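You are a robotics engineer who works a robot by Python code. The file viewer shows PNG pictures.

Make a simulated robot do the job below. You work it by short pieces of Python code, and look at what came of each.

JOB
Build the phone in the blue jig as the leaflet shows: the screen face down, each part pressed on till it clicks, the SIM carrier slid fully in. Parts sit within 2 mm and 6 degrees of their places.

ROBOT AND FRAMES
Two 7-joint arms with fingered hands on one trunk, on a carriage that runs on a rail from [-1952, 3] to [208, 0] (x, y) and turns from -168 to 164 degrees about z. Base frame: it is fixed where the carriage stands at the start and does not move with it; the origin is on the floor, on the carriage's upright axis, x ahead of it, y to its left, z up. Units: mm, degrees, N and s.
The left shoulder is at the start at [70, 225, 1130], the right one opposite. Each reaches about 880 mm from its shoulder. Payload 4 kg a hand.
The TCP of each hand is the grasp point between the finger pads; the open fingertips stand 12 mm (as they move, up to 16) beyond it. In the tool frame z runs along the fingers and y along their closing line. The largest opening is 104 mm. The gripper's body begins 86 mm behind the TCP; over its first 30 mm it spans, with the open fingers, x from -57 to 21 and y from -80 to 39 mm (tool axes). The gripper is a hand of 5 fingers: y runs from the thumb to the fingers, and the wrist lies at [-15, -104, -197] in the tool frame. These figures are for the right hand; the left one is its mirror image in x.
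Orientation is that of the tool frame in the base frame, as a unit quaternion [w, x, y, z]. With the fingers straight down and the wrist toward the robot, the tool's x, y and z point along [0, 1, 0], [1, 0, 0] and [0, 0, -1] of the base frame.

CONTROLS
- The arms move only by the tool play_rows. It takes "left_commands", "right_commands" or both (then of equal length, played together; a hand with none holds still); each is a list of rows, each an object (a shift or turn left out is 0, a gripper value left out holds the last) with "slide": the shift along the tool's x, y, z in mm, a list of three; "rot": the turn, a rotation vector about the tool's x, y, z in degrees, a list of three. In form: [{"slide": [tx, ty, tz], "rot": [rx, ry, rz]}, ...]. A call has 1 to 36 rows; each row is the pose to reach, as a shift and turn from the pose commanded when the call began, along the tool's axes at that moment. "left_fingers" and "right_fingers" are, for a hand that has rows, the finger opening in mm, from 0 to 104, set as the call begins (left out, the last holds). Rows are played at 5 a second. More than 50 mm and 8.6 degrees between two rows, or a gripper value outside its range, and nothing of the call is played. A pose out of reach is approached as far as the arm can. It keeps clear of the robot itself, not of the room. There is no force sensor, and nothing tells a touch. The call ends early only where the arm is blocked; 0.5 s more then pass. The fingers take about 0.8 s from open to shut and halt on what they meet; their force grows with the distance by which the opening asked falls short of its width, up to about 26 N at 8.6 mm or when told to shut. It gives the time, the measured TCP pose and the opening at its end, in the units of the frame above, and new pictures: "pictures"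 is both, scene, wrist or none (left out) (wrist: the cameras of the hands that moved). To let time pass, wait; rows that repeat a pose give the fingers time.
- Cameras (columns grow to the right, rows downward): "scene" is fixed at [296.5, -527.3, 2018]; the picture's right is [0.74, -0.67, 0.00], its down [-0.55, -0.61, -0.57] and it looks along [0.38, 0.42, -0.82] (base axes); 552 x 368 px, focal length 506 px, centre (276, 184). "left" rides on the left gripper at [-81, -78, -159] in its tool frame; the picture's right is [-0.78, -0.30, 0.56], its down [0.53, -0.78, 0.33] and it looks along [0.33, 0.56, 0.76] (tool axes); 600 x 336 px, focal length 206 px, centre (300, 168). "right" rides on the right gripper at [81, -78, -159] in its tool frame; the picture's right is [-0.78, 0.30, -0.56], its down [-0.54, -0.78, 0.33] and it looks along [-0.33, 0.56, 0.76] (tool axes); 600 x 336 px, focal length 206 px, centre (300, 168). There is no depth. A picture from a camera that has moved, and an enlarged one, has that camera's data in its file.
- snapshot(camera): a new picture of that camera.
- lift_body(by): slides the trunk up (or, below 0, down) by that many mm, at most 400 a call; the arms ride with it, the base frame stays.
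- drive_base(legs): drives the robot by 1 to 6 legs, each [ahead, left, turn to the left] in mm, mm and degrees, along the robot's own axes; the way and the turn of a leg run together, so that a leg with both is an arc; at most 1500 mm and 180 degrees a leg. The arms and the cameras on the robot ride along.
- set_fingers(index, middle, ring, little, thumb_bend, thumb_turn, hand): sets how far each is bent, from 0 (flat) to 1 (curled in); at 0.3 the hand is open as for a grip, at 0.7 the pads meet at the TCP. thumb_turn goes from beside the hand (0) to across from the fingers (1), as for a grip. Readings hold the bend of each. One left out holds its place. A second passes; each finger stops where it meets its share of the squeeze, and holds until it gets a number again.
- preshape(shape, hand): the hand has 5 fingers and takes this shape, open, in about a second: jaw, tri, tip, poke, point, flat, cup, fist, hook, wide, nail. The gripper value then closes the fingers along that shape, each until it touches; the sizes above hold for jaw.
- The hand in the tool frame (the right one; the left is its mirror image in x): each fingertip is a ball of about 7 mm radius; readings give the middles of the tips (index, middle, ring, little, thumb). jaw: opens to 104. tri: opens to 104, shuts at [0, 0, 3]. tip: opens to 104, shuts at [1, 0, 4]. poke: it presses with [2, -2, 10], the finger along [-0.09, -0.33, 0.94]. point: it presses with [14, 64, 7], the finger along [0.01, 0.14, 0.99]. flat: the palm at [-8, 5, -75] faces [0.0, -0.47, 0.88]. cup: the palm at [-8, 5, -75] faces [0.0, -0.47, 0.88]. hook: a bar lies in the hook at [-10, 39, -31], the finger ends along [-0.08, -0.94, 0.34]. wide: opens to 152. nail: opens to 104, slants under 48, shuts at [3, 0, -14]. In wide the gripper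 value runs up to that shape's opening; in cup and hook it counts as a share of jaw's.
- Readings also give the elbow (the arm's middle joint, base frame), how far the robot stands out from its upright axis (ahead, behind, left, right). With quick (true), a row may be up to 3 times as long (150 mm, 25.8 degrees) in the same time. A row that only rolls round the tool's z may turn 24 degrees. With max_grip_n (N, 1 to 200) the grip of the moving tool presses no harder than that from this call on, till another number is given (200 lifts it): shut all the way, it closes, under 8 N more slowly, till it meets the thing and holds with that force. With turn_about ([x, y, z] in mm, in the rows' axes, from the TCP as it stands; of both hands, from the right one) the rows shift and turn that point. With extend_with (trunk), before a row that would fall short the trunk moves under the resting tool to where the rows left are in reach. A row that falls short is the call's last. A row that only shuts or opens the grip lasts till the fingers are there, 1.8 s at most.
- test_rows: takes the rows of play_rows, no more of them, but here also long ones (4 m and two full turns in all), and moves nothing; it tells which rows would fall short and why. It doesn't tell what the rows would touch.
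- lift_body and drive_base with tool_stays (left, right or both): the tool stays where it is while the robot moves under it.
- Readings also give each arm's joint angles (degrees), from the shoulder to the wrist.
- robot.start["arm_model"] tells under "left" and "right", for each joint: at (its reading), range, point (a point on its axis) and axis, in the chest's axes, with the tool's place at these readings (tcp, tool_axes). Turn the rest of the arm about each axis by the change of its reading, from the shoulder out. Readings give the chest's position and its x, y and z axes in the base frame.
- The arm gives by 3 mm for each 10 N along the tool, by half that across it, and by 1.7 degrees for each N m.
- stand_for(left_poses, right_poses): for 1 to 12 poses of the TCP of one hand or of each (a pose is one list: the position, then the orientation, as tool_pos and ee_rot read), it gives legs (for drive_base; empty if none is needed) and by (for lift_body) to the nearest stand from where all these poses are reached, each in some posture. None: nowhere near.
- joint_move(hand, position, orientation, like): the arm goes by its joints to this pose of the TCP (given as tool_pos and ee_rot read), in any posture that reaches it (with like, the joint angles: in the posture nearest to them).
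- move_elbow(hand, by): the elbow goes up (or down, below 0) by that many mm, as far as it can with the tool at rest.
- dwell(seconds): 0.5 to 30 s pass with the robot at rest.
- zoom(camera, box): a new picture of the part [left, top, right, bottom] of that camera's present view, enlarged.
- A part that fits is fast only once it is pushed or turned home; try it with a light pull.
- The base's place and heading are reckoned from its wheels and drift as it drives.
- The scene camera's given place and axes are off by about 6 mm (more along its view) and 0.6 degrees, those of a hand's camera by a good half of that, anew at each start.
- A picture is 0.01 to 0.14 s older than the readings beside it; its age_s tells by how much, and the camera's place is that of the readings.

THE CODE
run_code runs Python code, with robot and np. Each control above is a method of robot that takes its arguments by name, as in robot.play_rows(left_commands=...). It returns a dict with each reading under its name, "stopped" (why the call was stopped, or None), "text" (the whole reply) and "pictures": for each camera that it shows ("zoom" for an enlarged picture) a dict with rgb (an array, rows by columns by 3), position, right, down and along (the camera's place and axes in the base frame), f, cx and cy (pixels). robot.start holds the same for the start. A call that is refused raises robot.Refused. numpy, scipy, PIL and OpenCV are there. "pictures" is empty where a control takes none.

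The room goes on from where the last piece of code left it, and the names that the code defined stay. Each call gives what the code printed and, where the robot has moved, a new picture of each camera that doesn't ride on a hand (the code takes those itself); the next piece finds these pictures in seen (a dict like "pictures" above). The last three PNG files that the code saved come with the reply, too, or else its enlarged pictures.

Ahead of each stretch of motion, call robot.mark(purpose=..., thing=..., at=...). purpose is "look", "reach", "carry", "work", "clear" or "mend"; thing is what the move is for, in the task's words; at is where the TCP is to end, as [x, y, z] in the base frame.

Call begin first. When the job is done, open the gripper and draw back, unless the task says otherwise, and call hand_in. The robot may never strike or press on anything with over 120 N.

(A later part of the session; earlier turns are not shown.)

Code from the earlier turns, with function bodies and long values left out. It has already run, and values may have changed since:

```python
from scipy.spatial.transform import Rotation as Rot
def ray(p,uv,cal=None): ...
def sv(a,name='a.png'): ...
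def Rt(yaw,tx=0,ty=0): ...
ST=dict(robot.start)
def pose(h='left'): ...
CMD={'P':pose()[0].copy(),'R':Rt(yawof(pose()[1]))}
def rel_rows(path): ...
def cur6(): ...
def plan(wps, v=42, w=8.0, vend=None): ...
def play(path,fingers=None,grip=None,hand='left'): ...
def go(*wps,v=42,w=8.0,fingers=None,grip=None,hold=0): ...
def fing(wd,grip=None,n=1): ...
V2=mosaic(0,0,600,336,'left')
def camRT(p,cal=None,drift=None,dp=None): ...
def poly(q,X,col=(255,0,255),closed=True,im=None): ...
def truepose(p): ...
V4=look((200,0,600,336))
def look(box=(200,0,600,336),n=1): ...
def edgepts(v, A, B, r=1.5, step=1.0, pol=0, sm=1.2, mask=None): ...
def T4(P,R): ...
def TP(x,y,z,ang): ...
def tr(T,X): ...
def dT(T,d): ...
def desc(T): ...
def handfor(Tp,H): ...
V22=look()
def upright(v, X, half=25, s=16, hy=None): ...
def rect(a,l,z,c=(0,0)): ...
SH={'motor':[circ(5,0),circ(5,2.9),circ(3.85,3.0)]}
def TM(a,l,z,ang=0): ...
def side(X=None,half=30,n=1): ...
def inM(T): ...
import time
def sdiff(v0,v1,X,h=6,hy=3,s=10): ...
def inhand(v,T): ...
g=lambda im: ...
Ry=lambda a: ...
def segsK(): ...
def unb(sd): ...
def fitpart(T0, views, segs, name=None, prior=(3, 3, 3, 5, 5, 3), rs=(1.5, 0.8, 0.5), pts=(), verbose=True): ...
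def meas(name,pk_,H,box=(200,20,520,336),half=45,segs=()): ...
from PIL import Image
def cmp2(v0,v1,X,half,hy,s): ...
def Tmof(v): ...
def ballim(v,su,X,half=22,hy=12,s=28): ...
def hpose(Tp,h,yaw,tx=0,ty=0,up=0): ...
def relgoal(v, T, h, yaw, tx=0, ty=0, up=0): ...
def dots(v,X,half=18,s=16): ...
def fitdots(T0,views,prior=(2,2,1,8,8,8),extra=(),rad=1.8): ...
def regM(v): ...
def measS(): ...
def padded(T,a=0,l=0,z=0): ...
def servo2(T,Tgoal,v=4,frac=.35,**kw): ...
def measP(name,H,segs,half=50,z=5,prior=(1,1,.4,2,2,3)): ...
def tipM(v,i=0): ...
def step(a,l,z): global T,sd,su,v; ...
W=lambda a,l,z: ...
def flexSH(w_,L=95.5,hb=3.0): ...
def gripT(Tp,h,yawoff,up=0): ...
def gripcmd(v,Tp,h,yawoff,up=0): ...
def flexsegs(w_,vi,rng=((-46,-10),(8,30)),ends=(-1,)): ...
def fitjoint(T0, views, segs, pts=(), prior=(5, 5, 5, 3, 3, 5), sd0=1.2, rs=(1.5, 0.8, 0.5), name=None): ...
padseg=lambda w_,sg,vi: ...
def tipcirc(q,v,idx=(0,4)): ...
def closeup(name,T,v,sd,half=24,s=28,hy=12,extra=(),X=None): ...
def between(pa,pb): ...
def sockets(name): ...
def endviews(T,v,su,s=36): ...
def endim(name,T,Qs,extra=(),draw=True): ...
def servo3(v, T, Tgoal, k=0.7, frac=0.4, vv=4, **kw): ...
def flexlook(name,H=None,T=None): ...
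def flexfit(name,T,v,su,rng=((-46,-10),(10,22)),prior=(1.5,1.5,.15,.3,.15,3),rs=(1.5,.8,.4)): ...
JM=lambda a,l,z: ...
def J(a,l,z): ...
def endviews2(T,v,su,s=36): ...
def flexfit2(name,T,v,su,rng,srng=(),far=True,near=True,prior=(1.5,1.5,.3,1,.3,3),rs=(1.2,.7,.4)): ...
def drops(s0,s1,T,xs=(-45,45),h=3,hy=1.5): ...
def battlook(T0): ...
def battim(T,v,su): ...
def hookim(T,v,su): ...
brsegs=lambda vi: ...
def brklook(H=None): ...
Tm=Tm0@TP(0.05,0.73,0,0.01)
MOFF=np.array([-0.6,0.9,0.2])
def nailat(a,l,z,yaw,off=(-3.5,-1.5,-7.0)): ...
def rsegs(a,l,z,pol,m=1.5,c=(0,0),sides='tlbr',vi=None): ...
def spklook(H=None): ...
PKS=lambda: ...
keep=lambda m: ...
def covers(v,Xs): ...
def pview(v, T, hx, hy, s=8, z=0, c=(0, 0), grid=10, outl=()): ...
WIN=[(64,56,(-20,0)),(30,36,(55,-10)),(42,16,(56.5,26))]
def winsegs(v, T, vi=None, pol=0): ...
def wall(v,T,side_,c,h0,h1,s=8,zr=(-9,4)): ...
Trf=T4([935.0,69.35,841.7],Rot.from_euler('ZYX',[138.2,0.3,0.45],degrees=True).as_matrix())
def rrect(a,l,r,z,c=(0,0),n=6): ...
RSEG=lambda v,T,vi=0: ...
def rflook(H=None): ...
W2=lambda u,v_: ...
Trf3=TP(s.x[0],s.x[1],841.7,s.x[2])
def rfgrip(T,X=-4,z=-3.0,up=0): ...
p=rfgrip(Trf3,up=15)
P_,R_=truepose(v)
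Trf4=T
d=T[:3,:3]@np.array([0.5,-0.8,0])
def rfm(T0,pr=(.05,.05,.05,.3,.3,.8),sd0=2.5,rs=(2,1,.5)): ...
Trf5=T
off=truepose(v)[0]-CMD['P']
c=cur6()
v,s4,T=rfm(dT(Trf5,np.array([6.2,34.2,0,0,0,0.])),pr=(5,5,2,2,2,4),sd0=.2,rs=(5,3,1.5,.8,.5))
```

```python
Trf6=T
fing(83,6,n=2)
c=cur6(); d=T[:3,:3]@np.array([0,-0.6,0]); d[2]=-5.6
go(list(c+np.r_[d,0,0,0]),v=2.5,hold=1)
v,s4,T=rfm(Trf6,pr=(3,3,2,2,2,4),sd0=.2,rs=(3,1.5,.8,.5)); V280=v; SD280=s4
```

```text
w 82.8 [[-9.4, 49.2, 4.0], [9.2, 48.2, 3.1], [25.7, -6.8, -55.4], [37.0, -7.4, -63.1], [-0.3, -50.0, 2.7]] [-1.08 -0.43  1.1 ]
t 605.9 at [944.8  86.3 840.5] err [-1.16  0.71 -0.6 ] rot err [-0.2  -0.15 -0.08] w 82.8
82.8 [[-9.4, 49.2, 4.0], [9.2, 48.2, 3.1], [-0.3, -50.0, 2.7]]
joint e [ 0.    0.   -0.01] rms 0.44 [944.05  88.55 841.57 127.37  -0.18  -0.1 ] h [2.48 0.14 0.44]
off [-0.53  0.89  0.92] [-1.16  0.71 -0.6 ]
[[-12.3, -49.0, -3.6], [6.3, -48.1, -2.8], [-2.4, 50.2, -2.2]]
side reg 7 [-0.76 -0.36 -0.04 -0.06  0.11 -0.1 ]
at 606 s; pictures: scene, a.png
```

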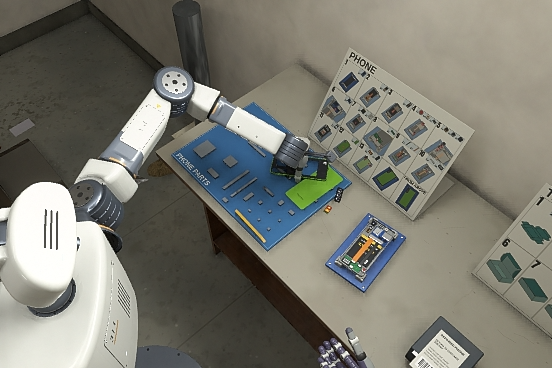

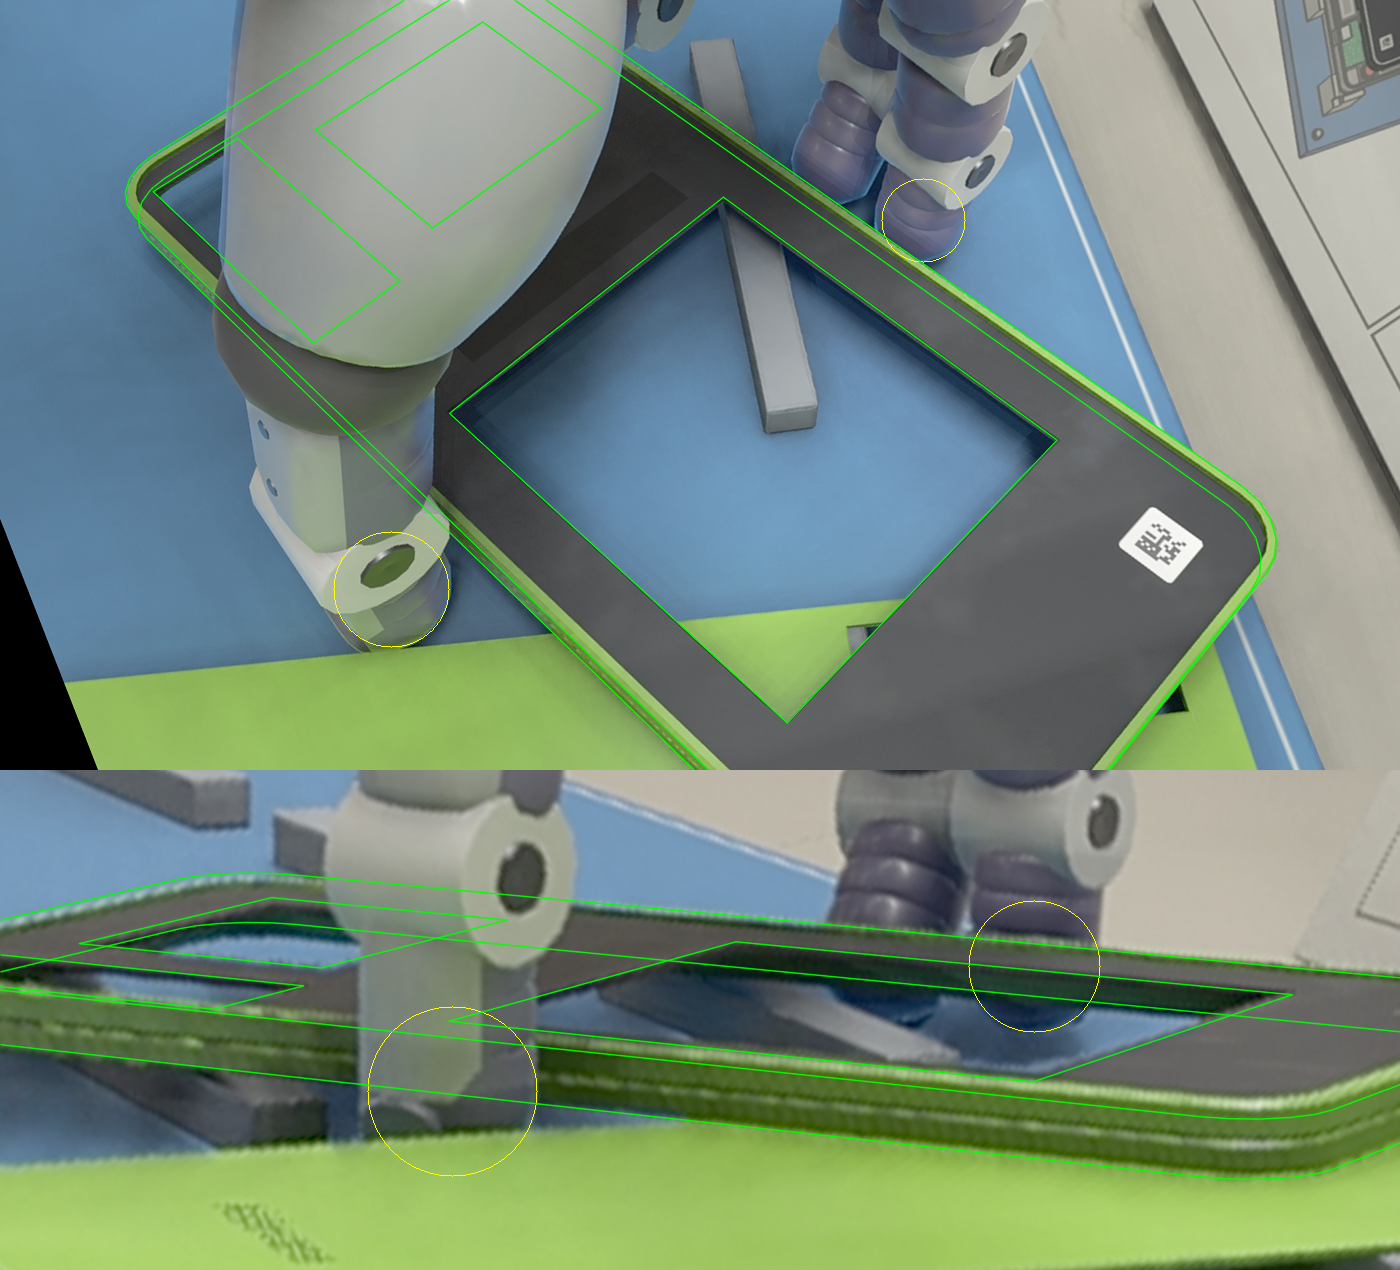

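```python
Trf7=T
c=cur6(); d=T[:3,:3]@np.array([0,-1.2,0]); d[2]=1.3
go(list(c+np.r_[d,0,0,0]),v=2,fingers=0,grip=6.5,hold=4)
v,s4,T=rfm(Trf7,pr=(3,3,2,2,2,4),sd0=.2,rs=(3,1.5,.8,.5)); V281=v; SD281=s4; H0=inhand(v,T)
im0=np.array(Image.open('a.png'))[770:]
robot.mark(purpose='carry',thing='rear frame',at=[float(x) for x in TM(-3,0,8)[:3,3]])
c=cur6(); go(list(c+[0,0,3,0,0,0]),list(c+[-1,-1,9,-2,0,0]),v=2.5,hold=2)
v,s4,T=rfm(T4(CMD['P']+off,CMD['R'])@H0,pr=(3,3,3,3,3,4),sd0=.2,rs=(3,1.5,.8,.5)); V282=v; SD282=s4; H=inhand(v,T)
im1=np.array(Image.open('a.png')); sv(np.vstack([im0,im1[770:]]),'b.png')
```

```text
t 607.4 at [947.2  87.1 842.5] err [0.29 0.78 0.1 ] rot err [-0.2  -0.15 -0.08] w 76.4
76.4 [[-7.3, 43.6, 4.6], [9.0, 43.9, 4.4], [-0.1, -44.7, 2.4]]
joint e [-0.   -0.01 -0.01] rms 0.44 [944.84  89.84 842.32 127.89   0.1   -0.33] h [3.03 0.36 0.98]
off [-0.54  0.88  0.92] [0.29 0.78 0.1 ]
[[-11.1, -43.0, -3.8], [5.2, -43.6, -3.7], [-2.4, 45.1, -1.1]]
side reg 7 [-0.76 -0.33 -0.08 -0.06  0.11 -0.1 ]
t 608.9 at [946.2  86.4 851.8] err [0.29 1.08 0.4 ] rot err [-0.15 -0.05  0.07] w 76.4
76.4 [[-7.3, 43.6, 4.6], [9.0, 43.9, 4.4], [-0.1, -44.7, 2.4]]
joint e [0. 0. 0.] rms 0.45 [943.91  88.89 851.34 126.05   0.03  -0.26] h [3.04 0.34 0.98]
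off [-0.54  0.88  0.92] [0.29 1.08 0.4 ]
[[-11.1, -43.1, -3.8], [5.2, -43.6, -3.7], [-2.4, 45.1, -1.2]]
side reg 7 [-0.74 -0.33 -0.08 -0.06  0.11 -0.1 ]
at 609 s; pictures: scene, a.png, b.png
```

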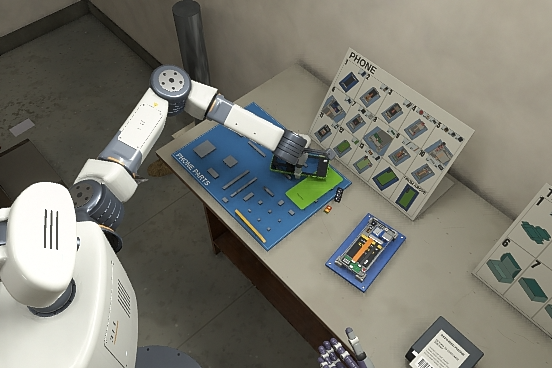

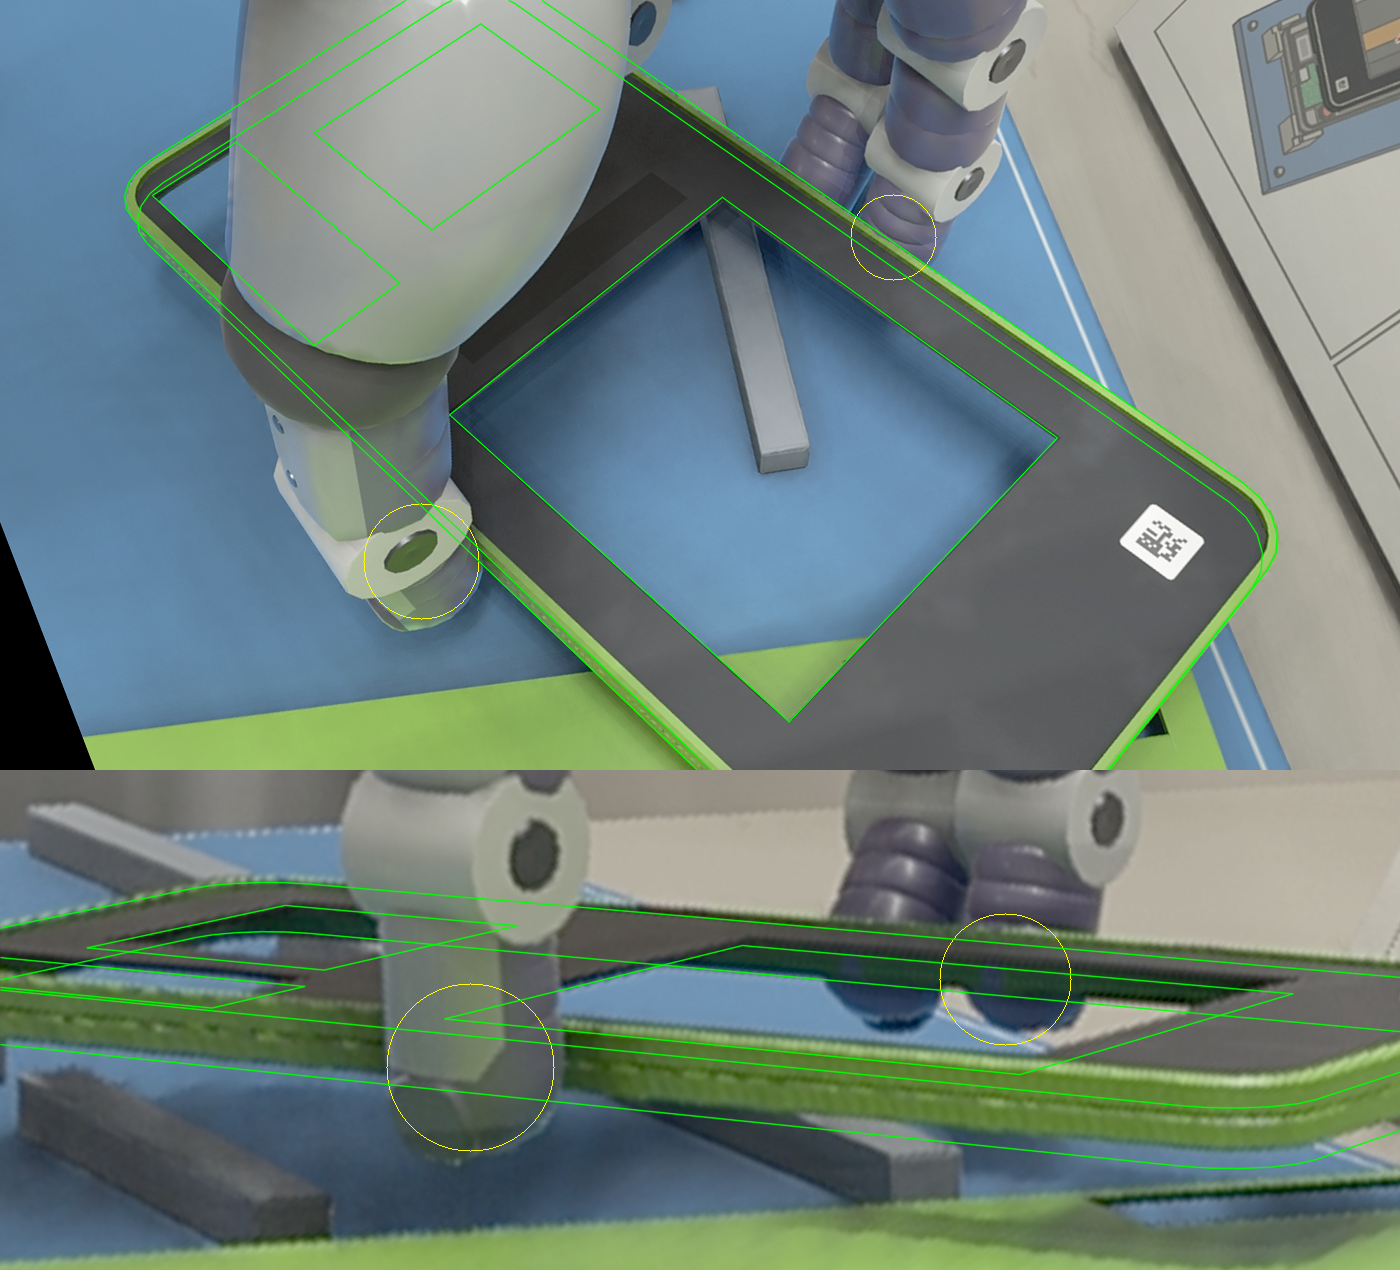

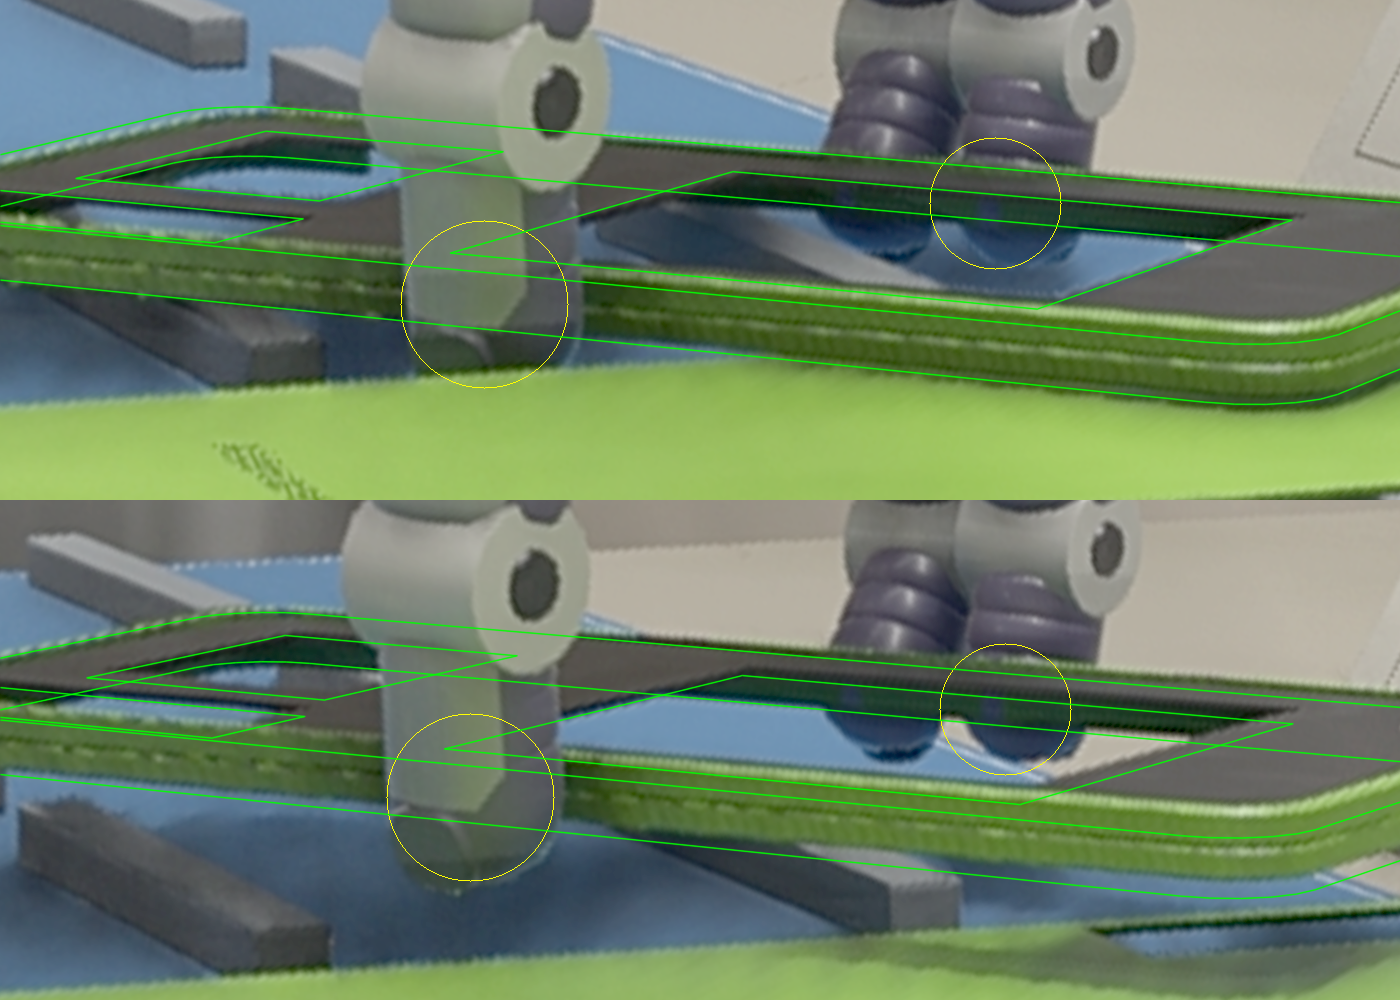

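```python
v,s4,T=rfm(T,pr=(3,3,3,3,3,4),sd0=.2,rs=(1.5,.8,.5)); print(robot.snapshot(camera='scene').get('t'))
print([sdiff(SD282,s4,tr(T,np.array(p,float)),5,4) for p in((-78,36,0),(-71,-24,0),(78,36,0),(78,-36,0))])
print([sdiff(SD281,SD280,tr(Trf7,np.array(p,float)),5,4) for p in((-78,36,0),(-71,-24,0),(78,36,0),(78,-36,0))])
out=[]
for w_,T_ in((SD281,T4(*truepose(V281))@H0),(s4,T)):
    q=upright(w_,tr(T_,[0,0,-3]),90,8,22); q['rgb']=g(q['rgb'])
    for o in SH['rear'][:3]: poly(q,tr(T_,o),(255,0,255))
    out.append(q['rgb'])
sv(np.vstack(out),'a.png')
```

```text
76.4 [[-7.3, 43.6, 4.6], [9.0, 43.9, 4.4], [-0.1, -44.7, 2.4]]
joint e [-0.  0. -0.] rms 0.46 [943.92  88.89 851.34 126.05   0.03  -0.27] h [3.03 0.34 0.97]
off [-0.54  0.88  0.92] [0.29 1.08 0.4 ]
[[-11.1, -43.1, -3.8], [5.2, -43.6, -3.7], [-2.4, 45.1, -1.2]]
side reg 7 [-0.74 -0.33 -0.08 -0.06  0.11 -0.1 ]
None
[array([0., 0., 1.]), array([-0.,  0.,  1.]), array([0.  , 0.01, 1.  ]), array([-0.,  0.,  1.])]
[array([-1.68,  1.41,  0.8 ]), array([-1.31,  1.7 ,  0.99]), array([-1.3 ,  0.48,  0.96]), array([-0.16,  0.74,  0.98])]
at 609 s; pictures: a.png
```

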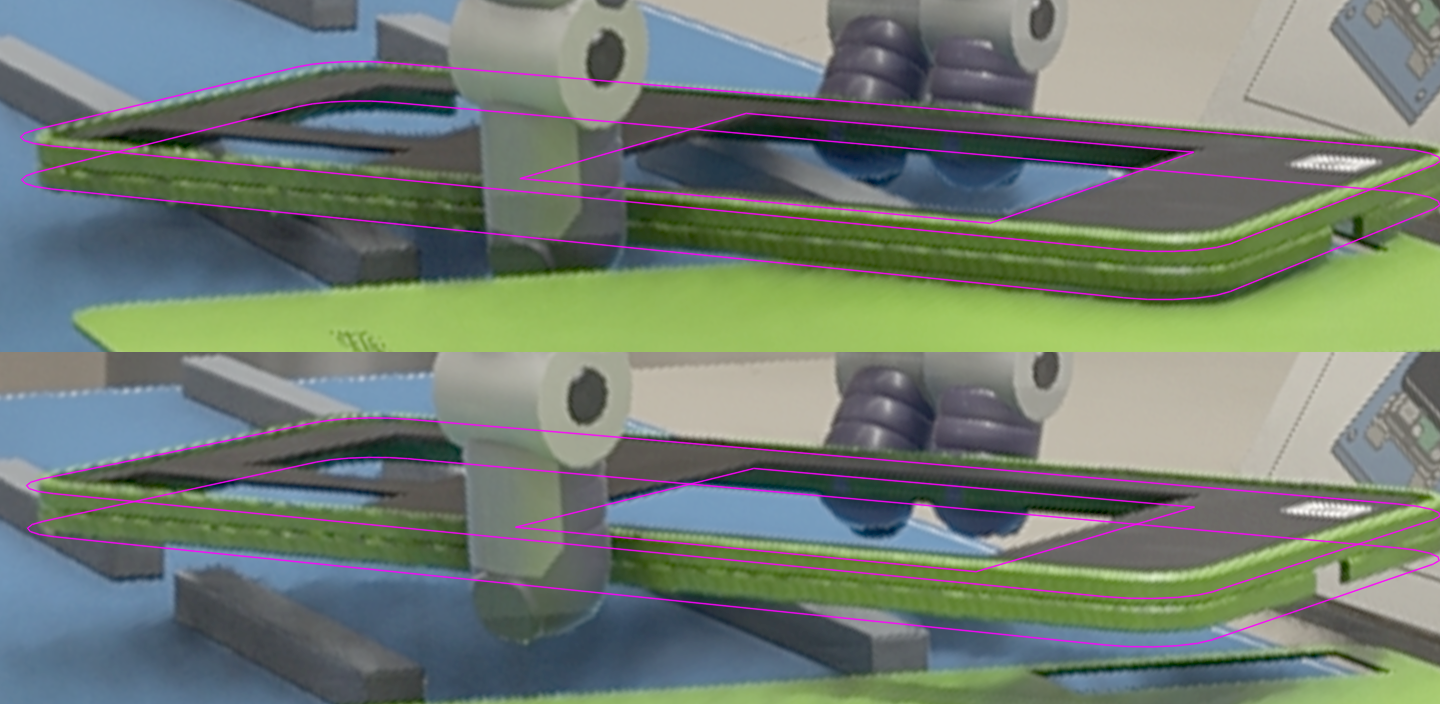

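```python
def plan2(wps,v=18,w=6,ramp=4):
    fine=plan(wps,v/8,w/8); L=len(fine)/8; n=int(np.ceil(L+ramp)); i=np.arange(n)+.5
    wt=np.clip(np.minimum(i,n-i)/ramp,0,1); u=np.cumsum(wt)/wt.sum()*len(fine)
    fine=[(CMD['P'],CMD['R'])]+fine; out=[]
    for x in u:
        k=min(int(x),len(fine)-2); f=x-k; Ra,Rb=fine[k][1],fine[k+1][1]
        out.append((fine[k][0]*(1-f)+fine[k+1][0]*f,Ra@Rot.from_rotvec(Rot.from_matrix(Ra.T@Rb).as_rotvec()*f).as_matrix()))
    return out
def go2(*wps,v=18,w=6,ramp=4,fingers=None,grip=None,hold=0):
    path=plan2(wps,v,w,ramp); path+=[path[-1]]*hold; r=play(path,fingers,grip); P,R=pose()
    print('rows',len(path),'t %.1f'%ST['t'],'at',P,'err',P-CMD['P'],'w',ST['left_grip_width']); return r
Hs=H@T4([0,0,0],Ry(0.4))
goal=handfor(TM(0,0,17.5,0),Hs); goal[:3]-=MOFF; print(goal,cur6())
wps=[[938,45,862,20],[910,-100,875,-42,goal[4]/2,goal[5]/2],list(goal)]
t_=robot.test_rows(left_commands=rel_rows(plan2(wps,17,6)))['text']; print(t_)
if t_.startswith('every'):
    go2(*wps,v=17,w=6)
    v,sd,su,T=rflook(Hs); V283=v; SD283=sd; print(v['w'],inM(T))
    sv(np.vstack([closeup('rear',T,v,su,half=100,s=7,hy=55,X=tr(T,[0,0,0]))[:770],closeup('rear',T,v,su,half=100,s=7,hy=35,X=tr(T,[0,0,-8]))[490:]]),'a.png')
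```

```text
[ 884.02 -227.64  867.65  -82.74    0.27    0.15] [945.91  85.32 851.4   35.01   0.     0.  ]
every row is in reach
left fingertips at the last pose, as now bent (base frame): [[881.0, -272.0, 864.0], [898.0, -269.0, 864.0], [908.0, -220.0, 934.0], [920.0, -218.0, 939.0], [878.0, -182.0, 865.0]]
rows 25 t 614.2 at [ 885.1 -227.4  868.8] err [1.08 0.24 1.15] w 74.4
side reg 7 [-0.59 -0.34 -0.32 -0.07  0.13 -0.1 ]
updTm: too few 2
regM pts 7 inl 62 dp [-0.81  0.76 -1.04 -0.02  0.03  0.07] true [ 884.29 -226.64  867.76] -cmd [0.27 1.   0.11]
74.4 [ 0.88 -0.01 17.41  0.26 -0.08  0.15]
at 614 s; pictures: scene, a.png
```

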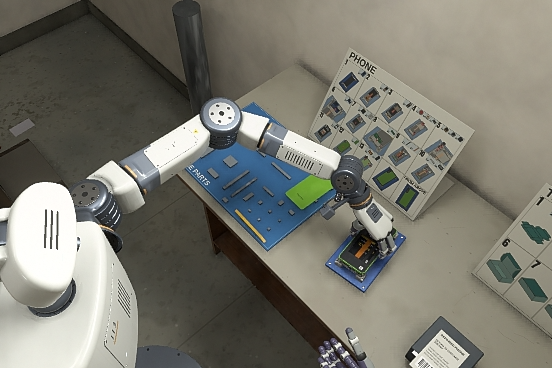

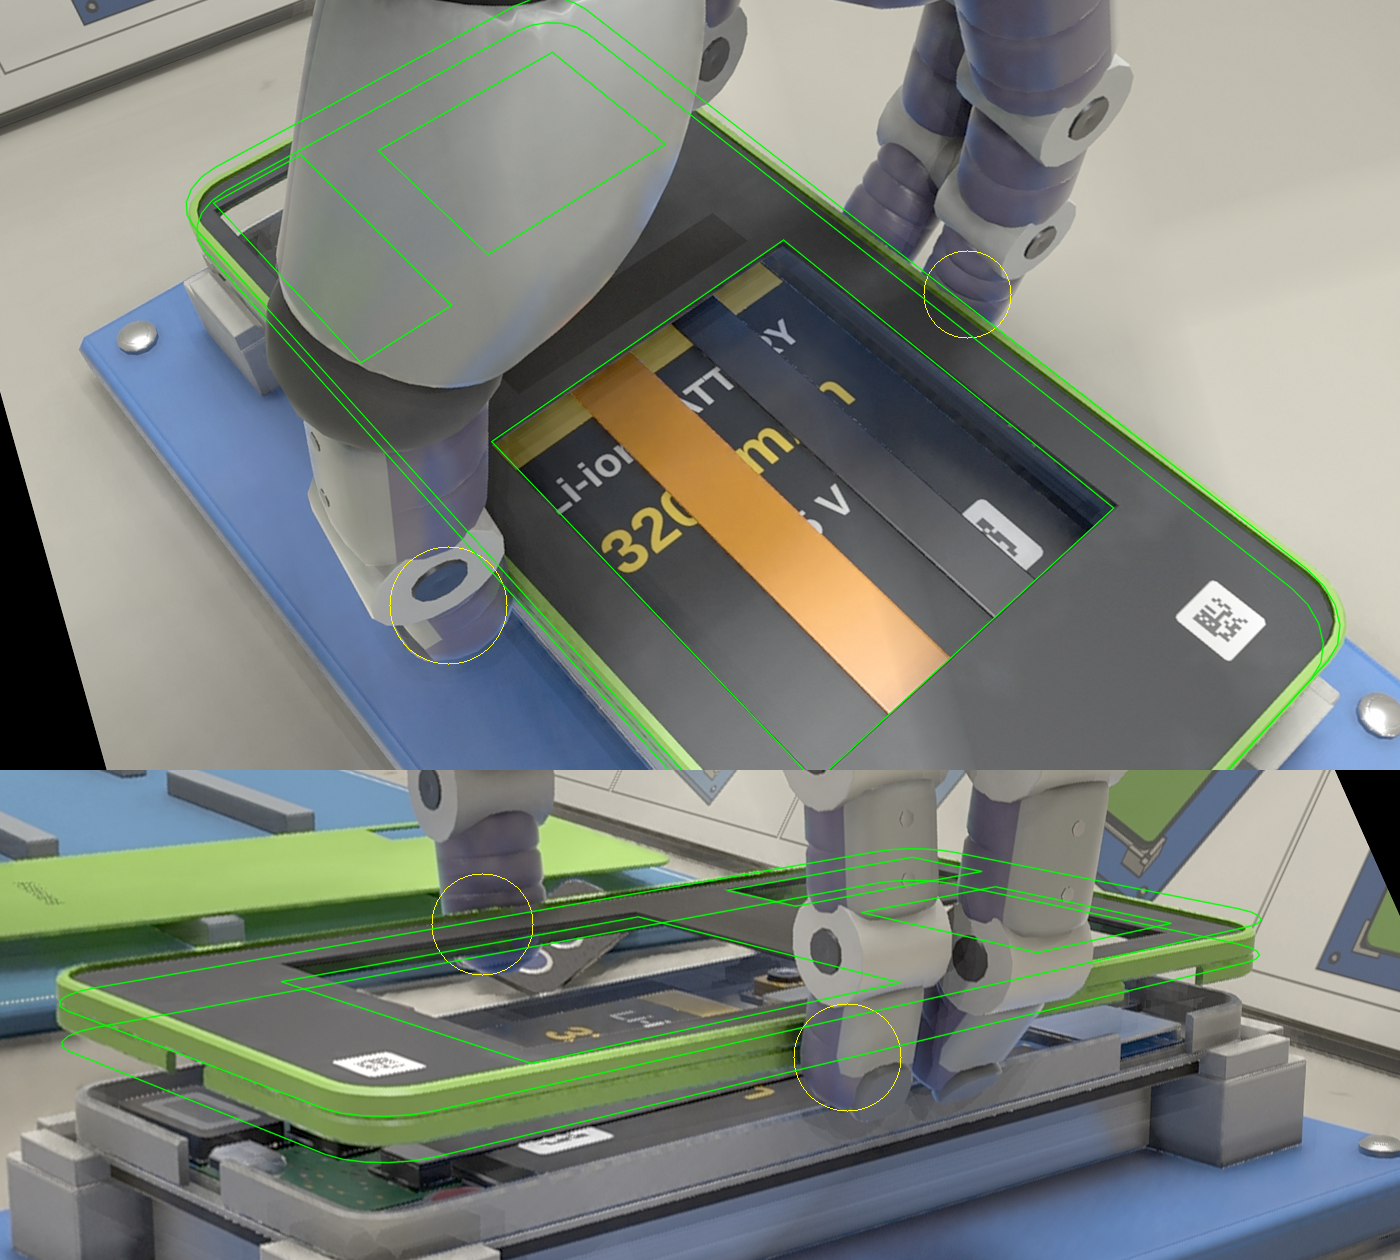

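```python
RS_side=[((-72,-39,-4.8),(-25,-39,-4.8),0,1),((30,-39,-4.8),(46,-39,-4.8),0,1),((-83.5,-28,-4.8),(-83.5,-6,-4.8),0,1),((-83.5,12,-4.8),(-83.5,28,-4.8),0,1),
 ((-50,28,0),(10,28,0),0,1),((-52,-26,0),(-52,26,0),0,1),((-70,39,1.1),(-20,39,1.1),0,1),((83.5,-28,1.1),(83.5,-10,1.1),0,1)]+rsegs(8.6,8.6,0,1,1.2,(-71.2,-24.3),vi=1)
T0=T@T4([0,0,.6],Ry(1.3))
T=fitpart(T0,[v,su],RSEG(v,T0)+RS_side,None,prior=(3,3,3,3,3,3),rs=(1.5,.8,.4,.3)); print(inM(T),inhand(v,T)[:3,3])
print(inM(fitpart(T,[v],RSEG(v,T0),None,prior=(3,3,3,3,3,3),rs=(.8,.4,.3))))
MIDO=lambda:[tr(Tm,rrect(163,74,7,5.3)),tr(Tm,rrect(163,74,7,0))]
out=[]
for X_,hw in(([-70,-5,-6],42),([58,-30,-6],42)):
    q=upright(su,tr(T,X_),hw,17,19); q['rgb']=g(q['rgb'])
    for o in SH['rear'][:3]: poly(q,tr(T,o),(255,0,0))
    for o in MIDO(): poly(q,o,(255,0,255))
    out.append(q['rgb'])
sv(np.vstack(out),'a.png')
# outline against the windows, in earlier views
for w_ in(V2,V4,V22):
    Tq=fitpart(Trf,[w_],RSEG(w_,Trf,None),prior=(2,2,2,.5,.5,1),rs=(1,.6,.4),verbose=False); Tc=tr(np.linalg.inv(Tq),camRT(w_)[1]); o=[]
    for A,B,ax in(((-82,-28,0),(-82,28,0),0),((82,-28,0),(82,28,0),0),((-70,37.5,0),(70,37.5,0),1),((-70,-37.5,0),(70,-37.5,0),1)):
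        for z in(0,1.1):
            A_=np.array(A,float)+[0,0,z]; B_=np.array(B,float)+[0,0,z]; t,U,N,k=edgepts(w_,tr(Tq,A_),tr(Tq,B_),1.0,pol=0)
            if len(t): 
                X=[tr(np.linalg.inv(Tq),(lambda T_,d_:T_+d_*((tr(Tq,[0,0,z])-T_)@Tq[:3,2])/(d_@Tq[:3,2]))(*ray(w_,u))) for u in U]; o.append(round(float(np.median(np.array(X)[:,ax])),2))
    print(Tc.round(),o)
```

```text
fitpart [] edges 23 rms 0.70 sd [0.04 0.03 0.03 0.05 0.02 0.04]
[ 0.76  0.33 17.63  0.06  1.73  0.2 ] [2.92 0.   0.76]
fitpart [] edges 9 rms 0.40 sd [0.05 0.06 0.13 0.18 0.14 0.07]
[ 0.35  0.62 18.29  0.16  1.48  0.21]
[173.  71. 322.] [-82.63, -81.76, 81.51, 81.82, 37.04, 37.16, -37.56, -37.19]
[ 250. -150.  191.] [-83.37, -81.51, 81.83, 38.04, 36.98, -36.68, -37.28]
[ 212. -108.  176.] [-83.33, -81.5, 81.81, 37.88, 36.97, -36.75, -37.17]
at 614 s; pictures: a.png
```

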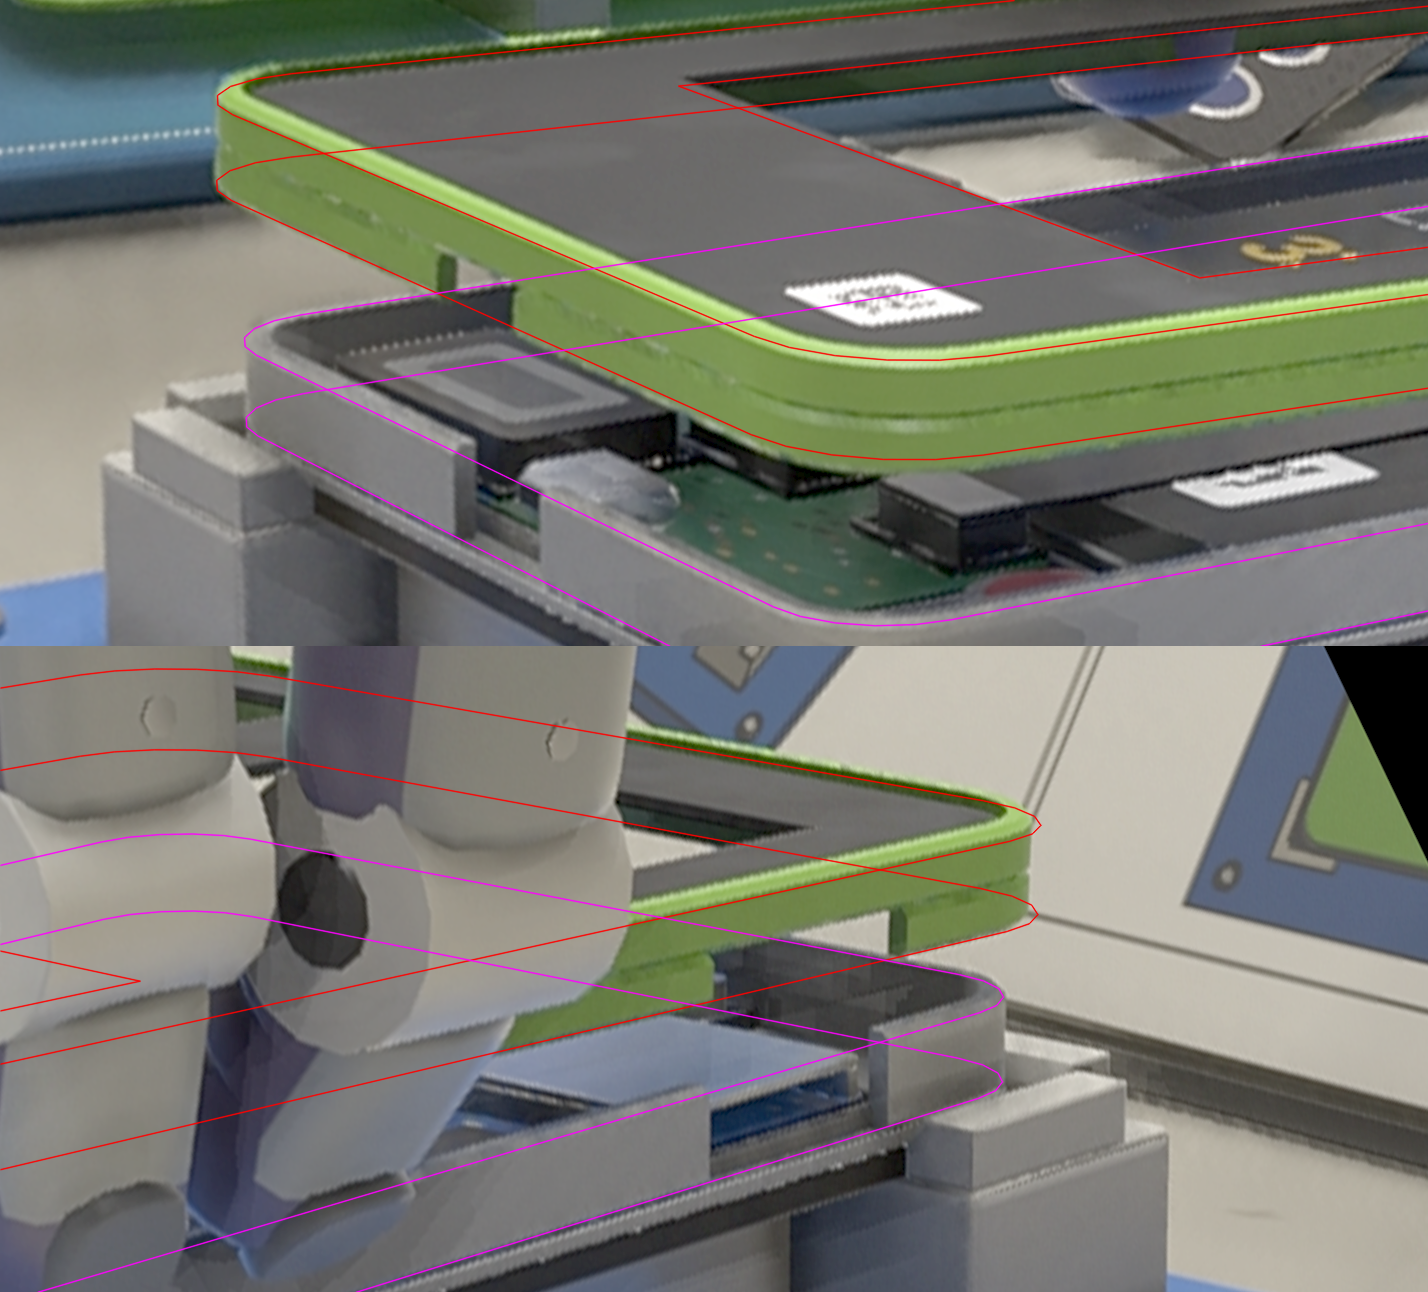

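```python
SH['rear']=[rrect(166.6,77.6,8.8,0.7),rrect(166.6,77.6,8.8,-4.8)]+[rect(a,l,0,c) for a,l,c in WIN]
RS_side=[((-72,-38.8,-4.8),(-25,-38.8,-4.8),0,1),((34,-38.8,-4.8),(46,-38.8,-4.8),0,1),((-83.3,-28,-4.8),(-83.3,-6,-4.8),0,1),((-83.3,12,-4.8),(-83.3,28,-4.8),0,1),
 ((-50,28,0),(10,28,0),0,1),((-52,-26,0),(-52,26,0),0,1),((-70,-37.3,1.1),(-20,-37.3,1.1),0,1),((-81.8,-28,1.1),(-81.8,28,1.1),0,1),((45,-37.3,1.1),(72,-37.3,1.1),0,1),((45,-38.8,-1.8),(64,-38.8,-1.8),0,1)]+rsegs(8.6,8.6,0,1,1.2,(-71.2,-24.3),vi=1)
T=fitpart(T,[v,su],RSEG(v,T)+RS_side,None,prior=(3,3,3,3,3,3),rs=(.6,.4,.3)); print(inM(T))
T=T@TP(-0.15,0.05,0,0); H=inhand(v,T)
servo3(v,T,TM(0,0,12.2,0),k=.85,vv=2.5,hold=1)
def rfview(T,su,v):
    out=[]
    for X_,hw in(([-70,-5,-4],42),([58,-30,-4],42)):
        q=upright(su,tr(T,X_),hw,14,16); q['rgb']=g(q['rgb'])
        for o in SH['rear'][:3]: poly(q,tr(T,o),(255,0,0))
        for o in MIDO(): poly(q,o,(255,0,255))
        out.append(q['rgb'])
    q=upright(v,tr(T,[-10,10,0]),98,6,48); q['rgb']=g(q['rgb'])
    for o in SH['rear']: poly(q,tr(T,o),(255,0,0))
    for o in MIDO(): poly(q,o,(255,0,255))
    return np.vstack(out+[q['rgb']])
v,sd,su,T=rflook(H); V284=v; SD284=sd; print(v['w'],inM(T))
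T=fitpart(T,[v,su],RSEG(v,T)+RS_side,None,prior=(3,3,3,3,3,3),rs=(1.2,.6,.4,.3)); print(inM(T),inhand(v,T)[:3,3])
print(inM(fitpart(T,[v],RSEG(v,T),None,prior=(3,3,.1,.1,.1,3),rs=(.8,.4,.3))))
sv(rfview(T,su,v),'a.png')
```

```text
fitpart [] edges 24 rms 0.62 sd [0.03 0.03 0.03 0.04 0.02 0.03]
[ 0.46  0.55 18.12  0.24  1.57  0.8 ]
t 615.4 at [ 884.2 -226.7  860.6] err [-0.32  1.49 -0.98] rot err [ 0.05 -0.06  0.18] w 73.7
side reg 7 [-0.71 -0.12 -0.2  -0.05  0.11 -0.11]
updTm: too few 0
regM pts 6 inl 65 dp [-0.22  0.76  1.69 -0.08 -0.03  0.02] true [ 883.98 -225.94  862.29] -cmd [-0.54  2.24  0.71]
73.7 [ 0.12  1.32 12.72 -0.07 -0.01 -0.19]
fitpart [] edges 26 rms 0.60 sd [0.03 0.03 0.02 0.04 0.02 0.03]
[ 0.56  1.17 12.82 -0.5  -0.15 -0.02] [ 2.92 -0.12  0.18]
fitpart [] edges 11 rms 0.44 sd [0.04 0.04 0.07 0.09 0.08 0.05]
[ 0.49  1.25 12.93 -0.51 -0.21 -0.12]
at 615 s; pictures: scene, a.png
```

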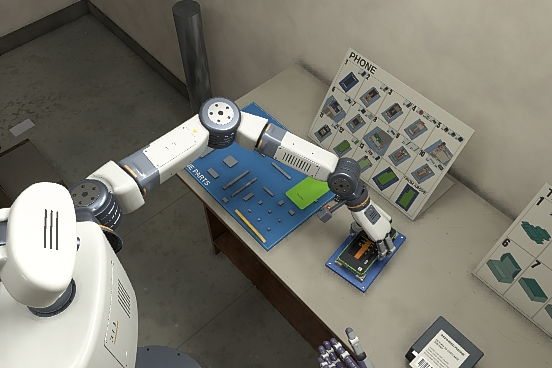

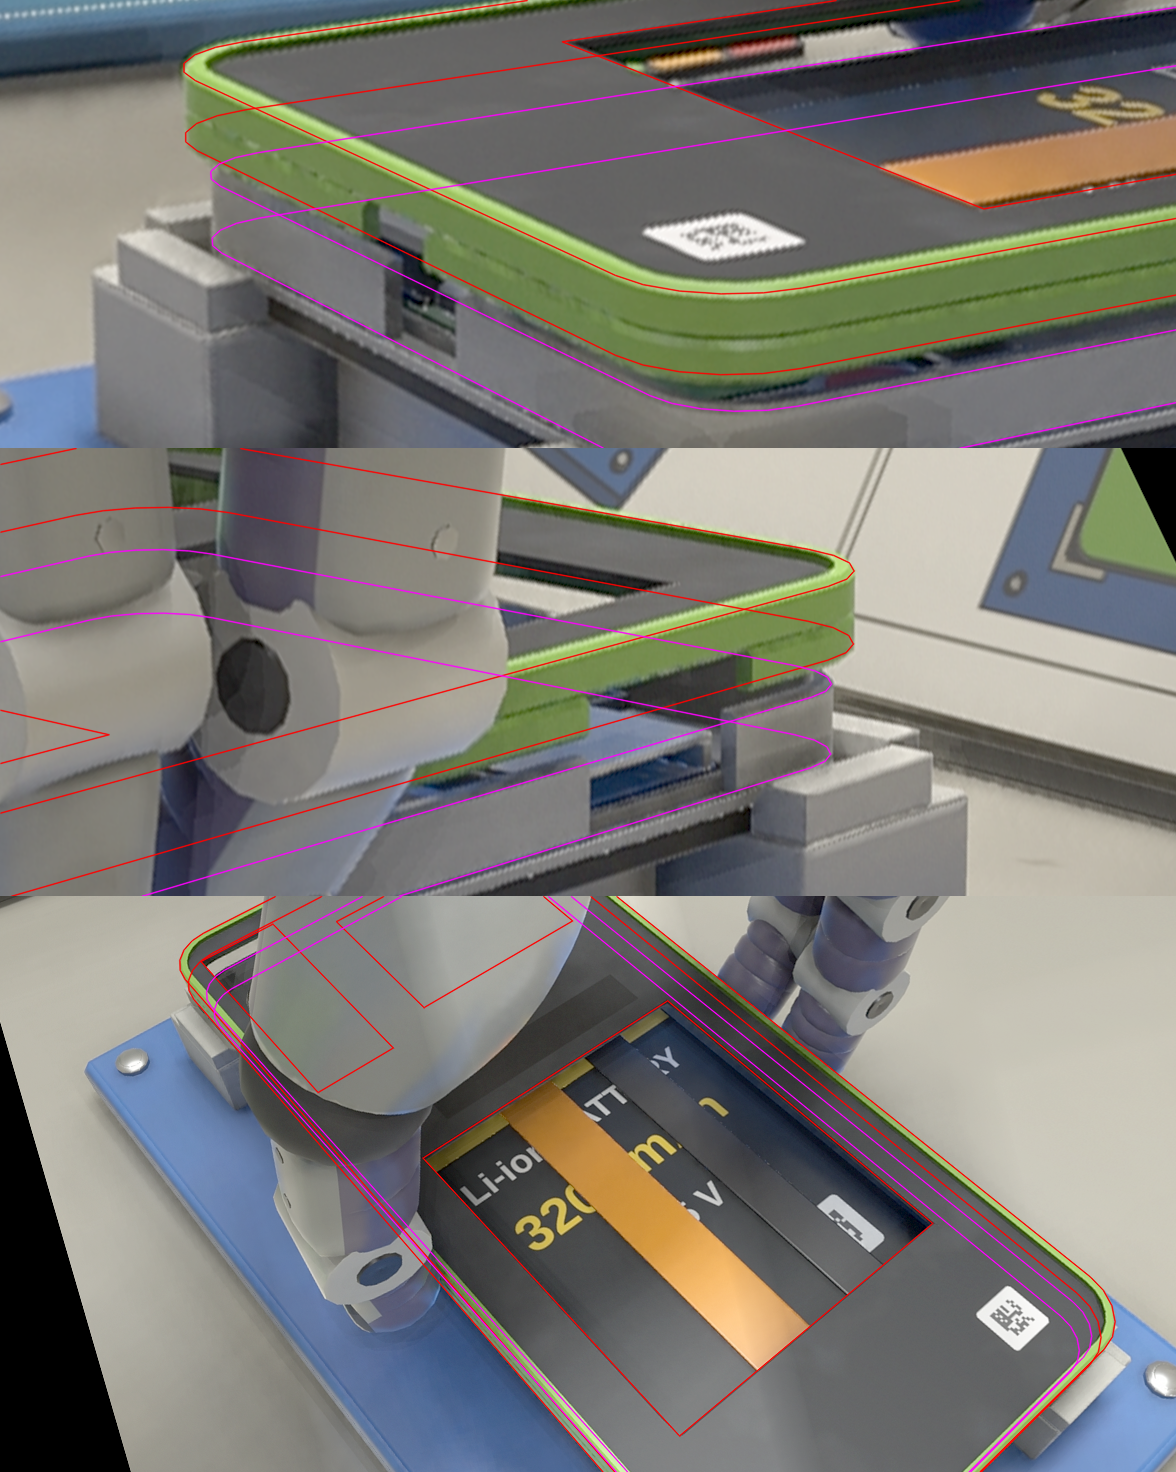

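```python
SH['rear'][1]=rrect(166.6,77.6,8.8,-5.45)
RS_side=[((A[0],A[1],-5.45 if A[2]==-4.8 else (-2.2 if A[2]==-1.8 else A[2])),(B[0],B[1],-5.45 if B[2]==-4.8 else (-2.2 if B[2]==-1.8 else B[2])),p,i) for A,B,p,i in RS_side]
H=inhand(v,T)
servo3(v,T,TM(0,0,11.9,0),k=.4,vv=1.5,hold=1)
v,sd,su,T=rflook(H); V285=v; SD285=sd; print(v['w'],inM(T))
T=fitpart(T,[v,su],RSEG(v,T)+RS_side,None,prior=(3,3,3,3,3,3),rs=(1.2,.6,.4,.3)); print(inM(T),inhand(v,T)[:3,3])
print(inM(fitpart(T,[v],RSEG(v,T),None,prior=(3,3,.1,.1,.1,3),rs=(.8,.4,.3))))
sv(rfview(T,su,v),'a.png')
```

```text
t 616.1 at [ 884.1 -229.   861.8] err [-0.06 -0.09  0.93] rot err [-0.08 -0.11  0.02] w 73.7
side reg 6 [-0.8  -0.24 -0.22 -0.05  0.11 -0.12]
updTm: too few 0
regM pts 5 inl 61 dp [-0.32  1.21  0.01 -0.07 -0.06 -0.03] true [ 883.78 -227.79  861.81] -cmd [-0.37  1.12  0.94]
73.7 [ 0.1  -0.62 12.34 -0.2  -0.06 -0.13]
fitpart [] edges 26 rms 0.52 sd [0.04 0.03 0.02 0.04 0.02 0.03]
[ 0.36 -0.65 12.1  -0.37 -0.05  0.07] [ 3.17 -0.1   0.42]
fitpart [] edges 12 rms 0.57 sd [0.05 0.04 0.08 0.09 0.08 0.05]
[ 0.26 -0.59 12.24 -0.34 -0.16 -0.03]
at 616 s; pictures: scene, a.png
```

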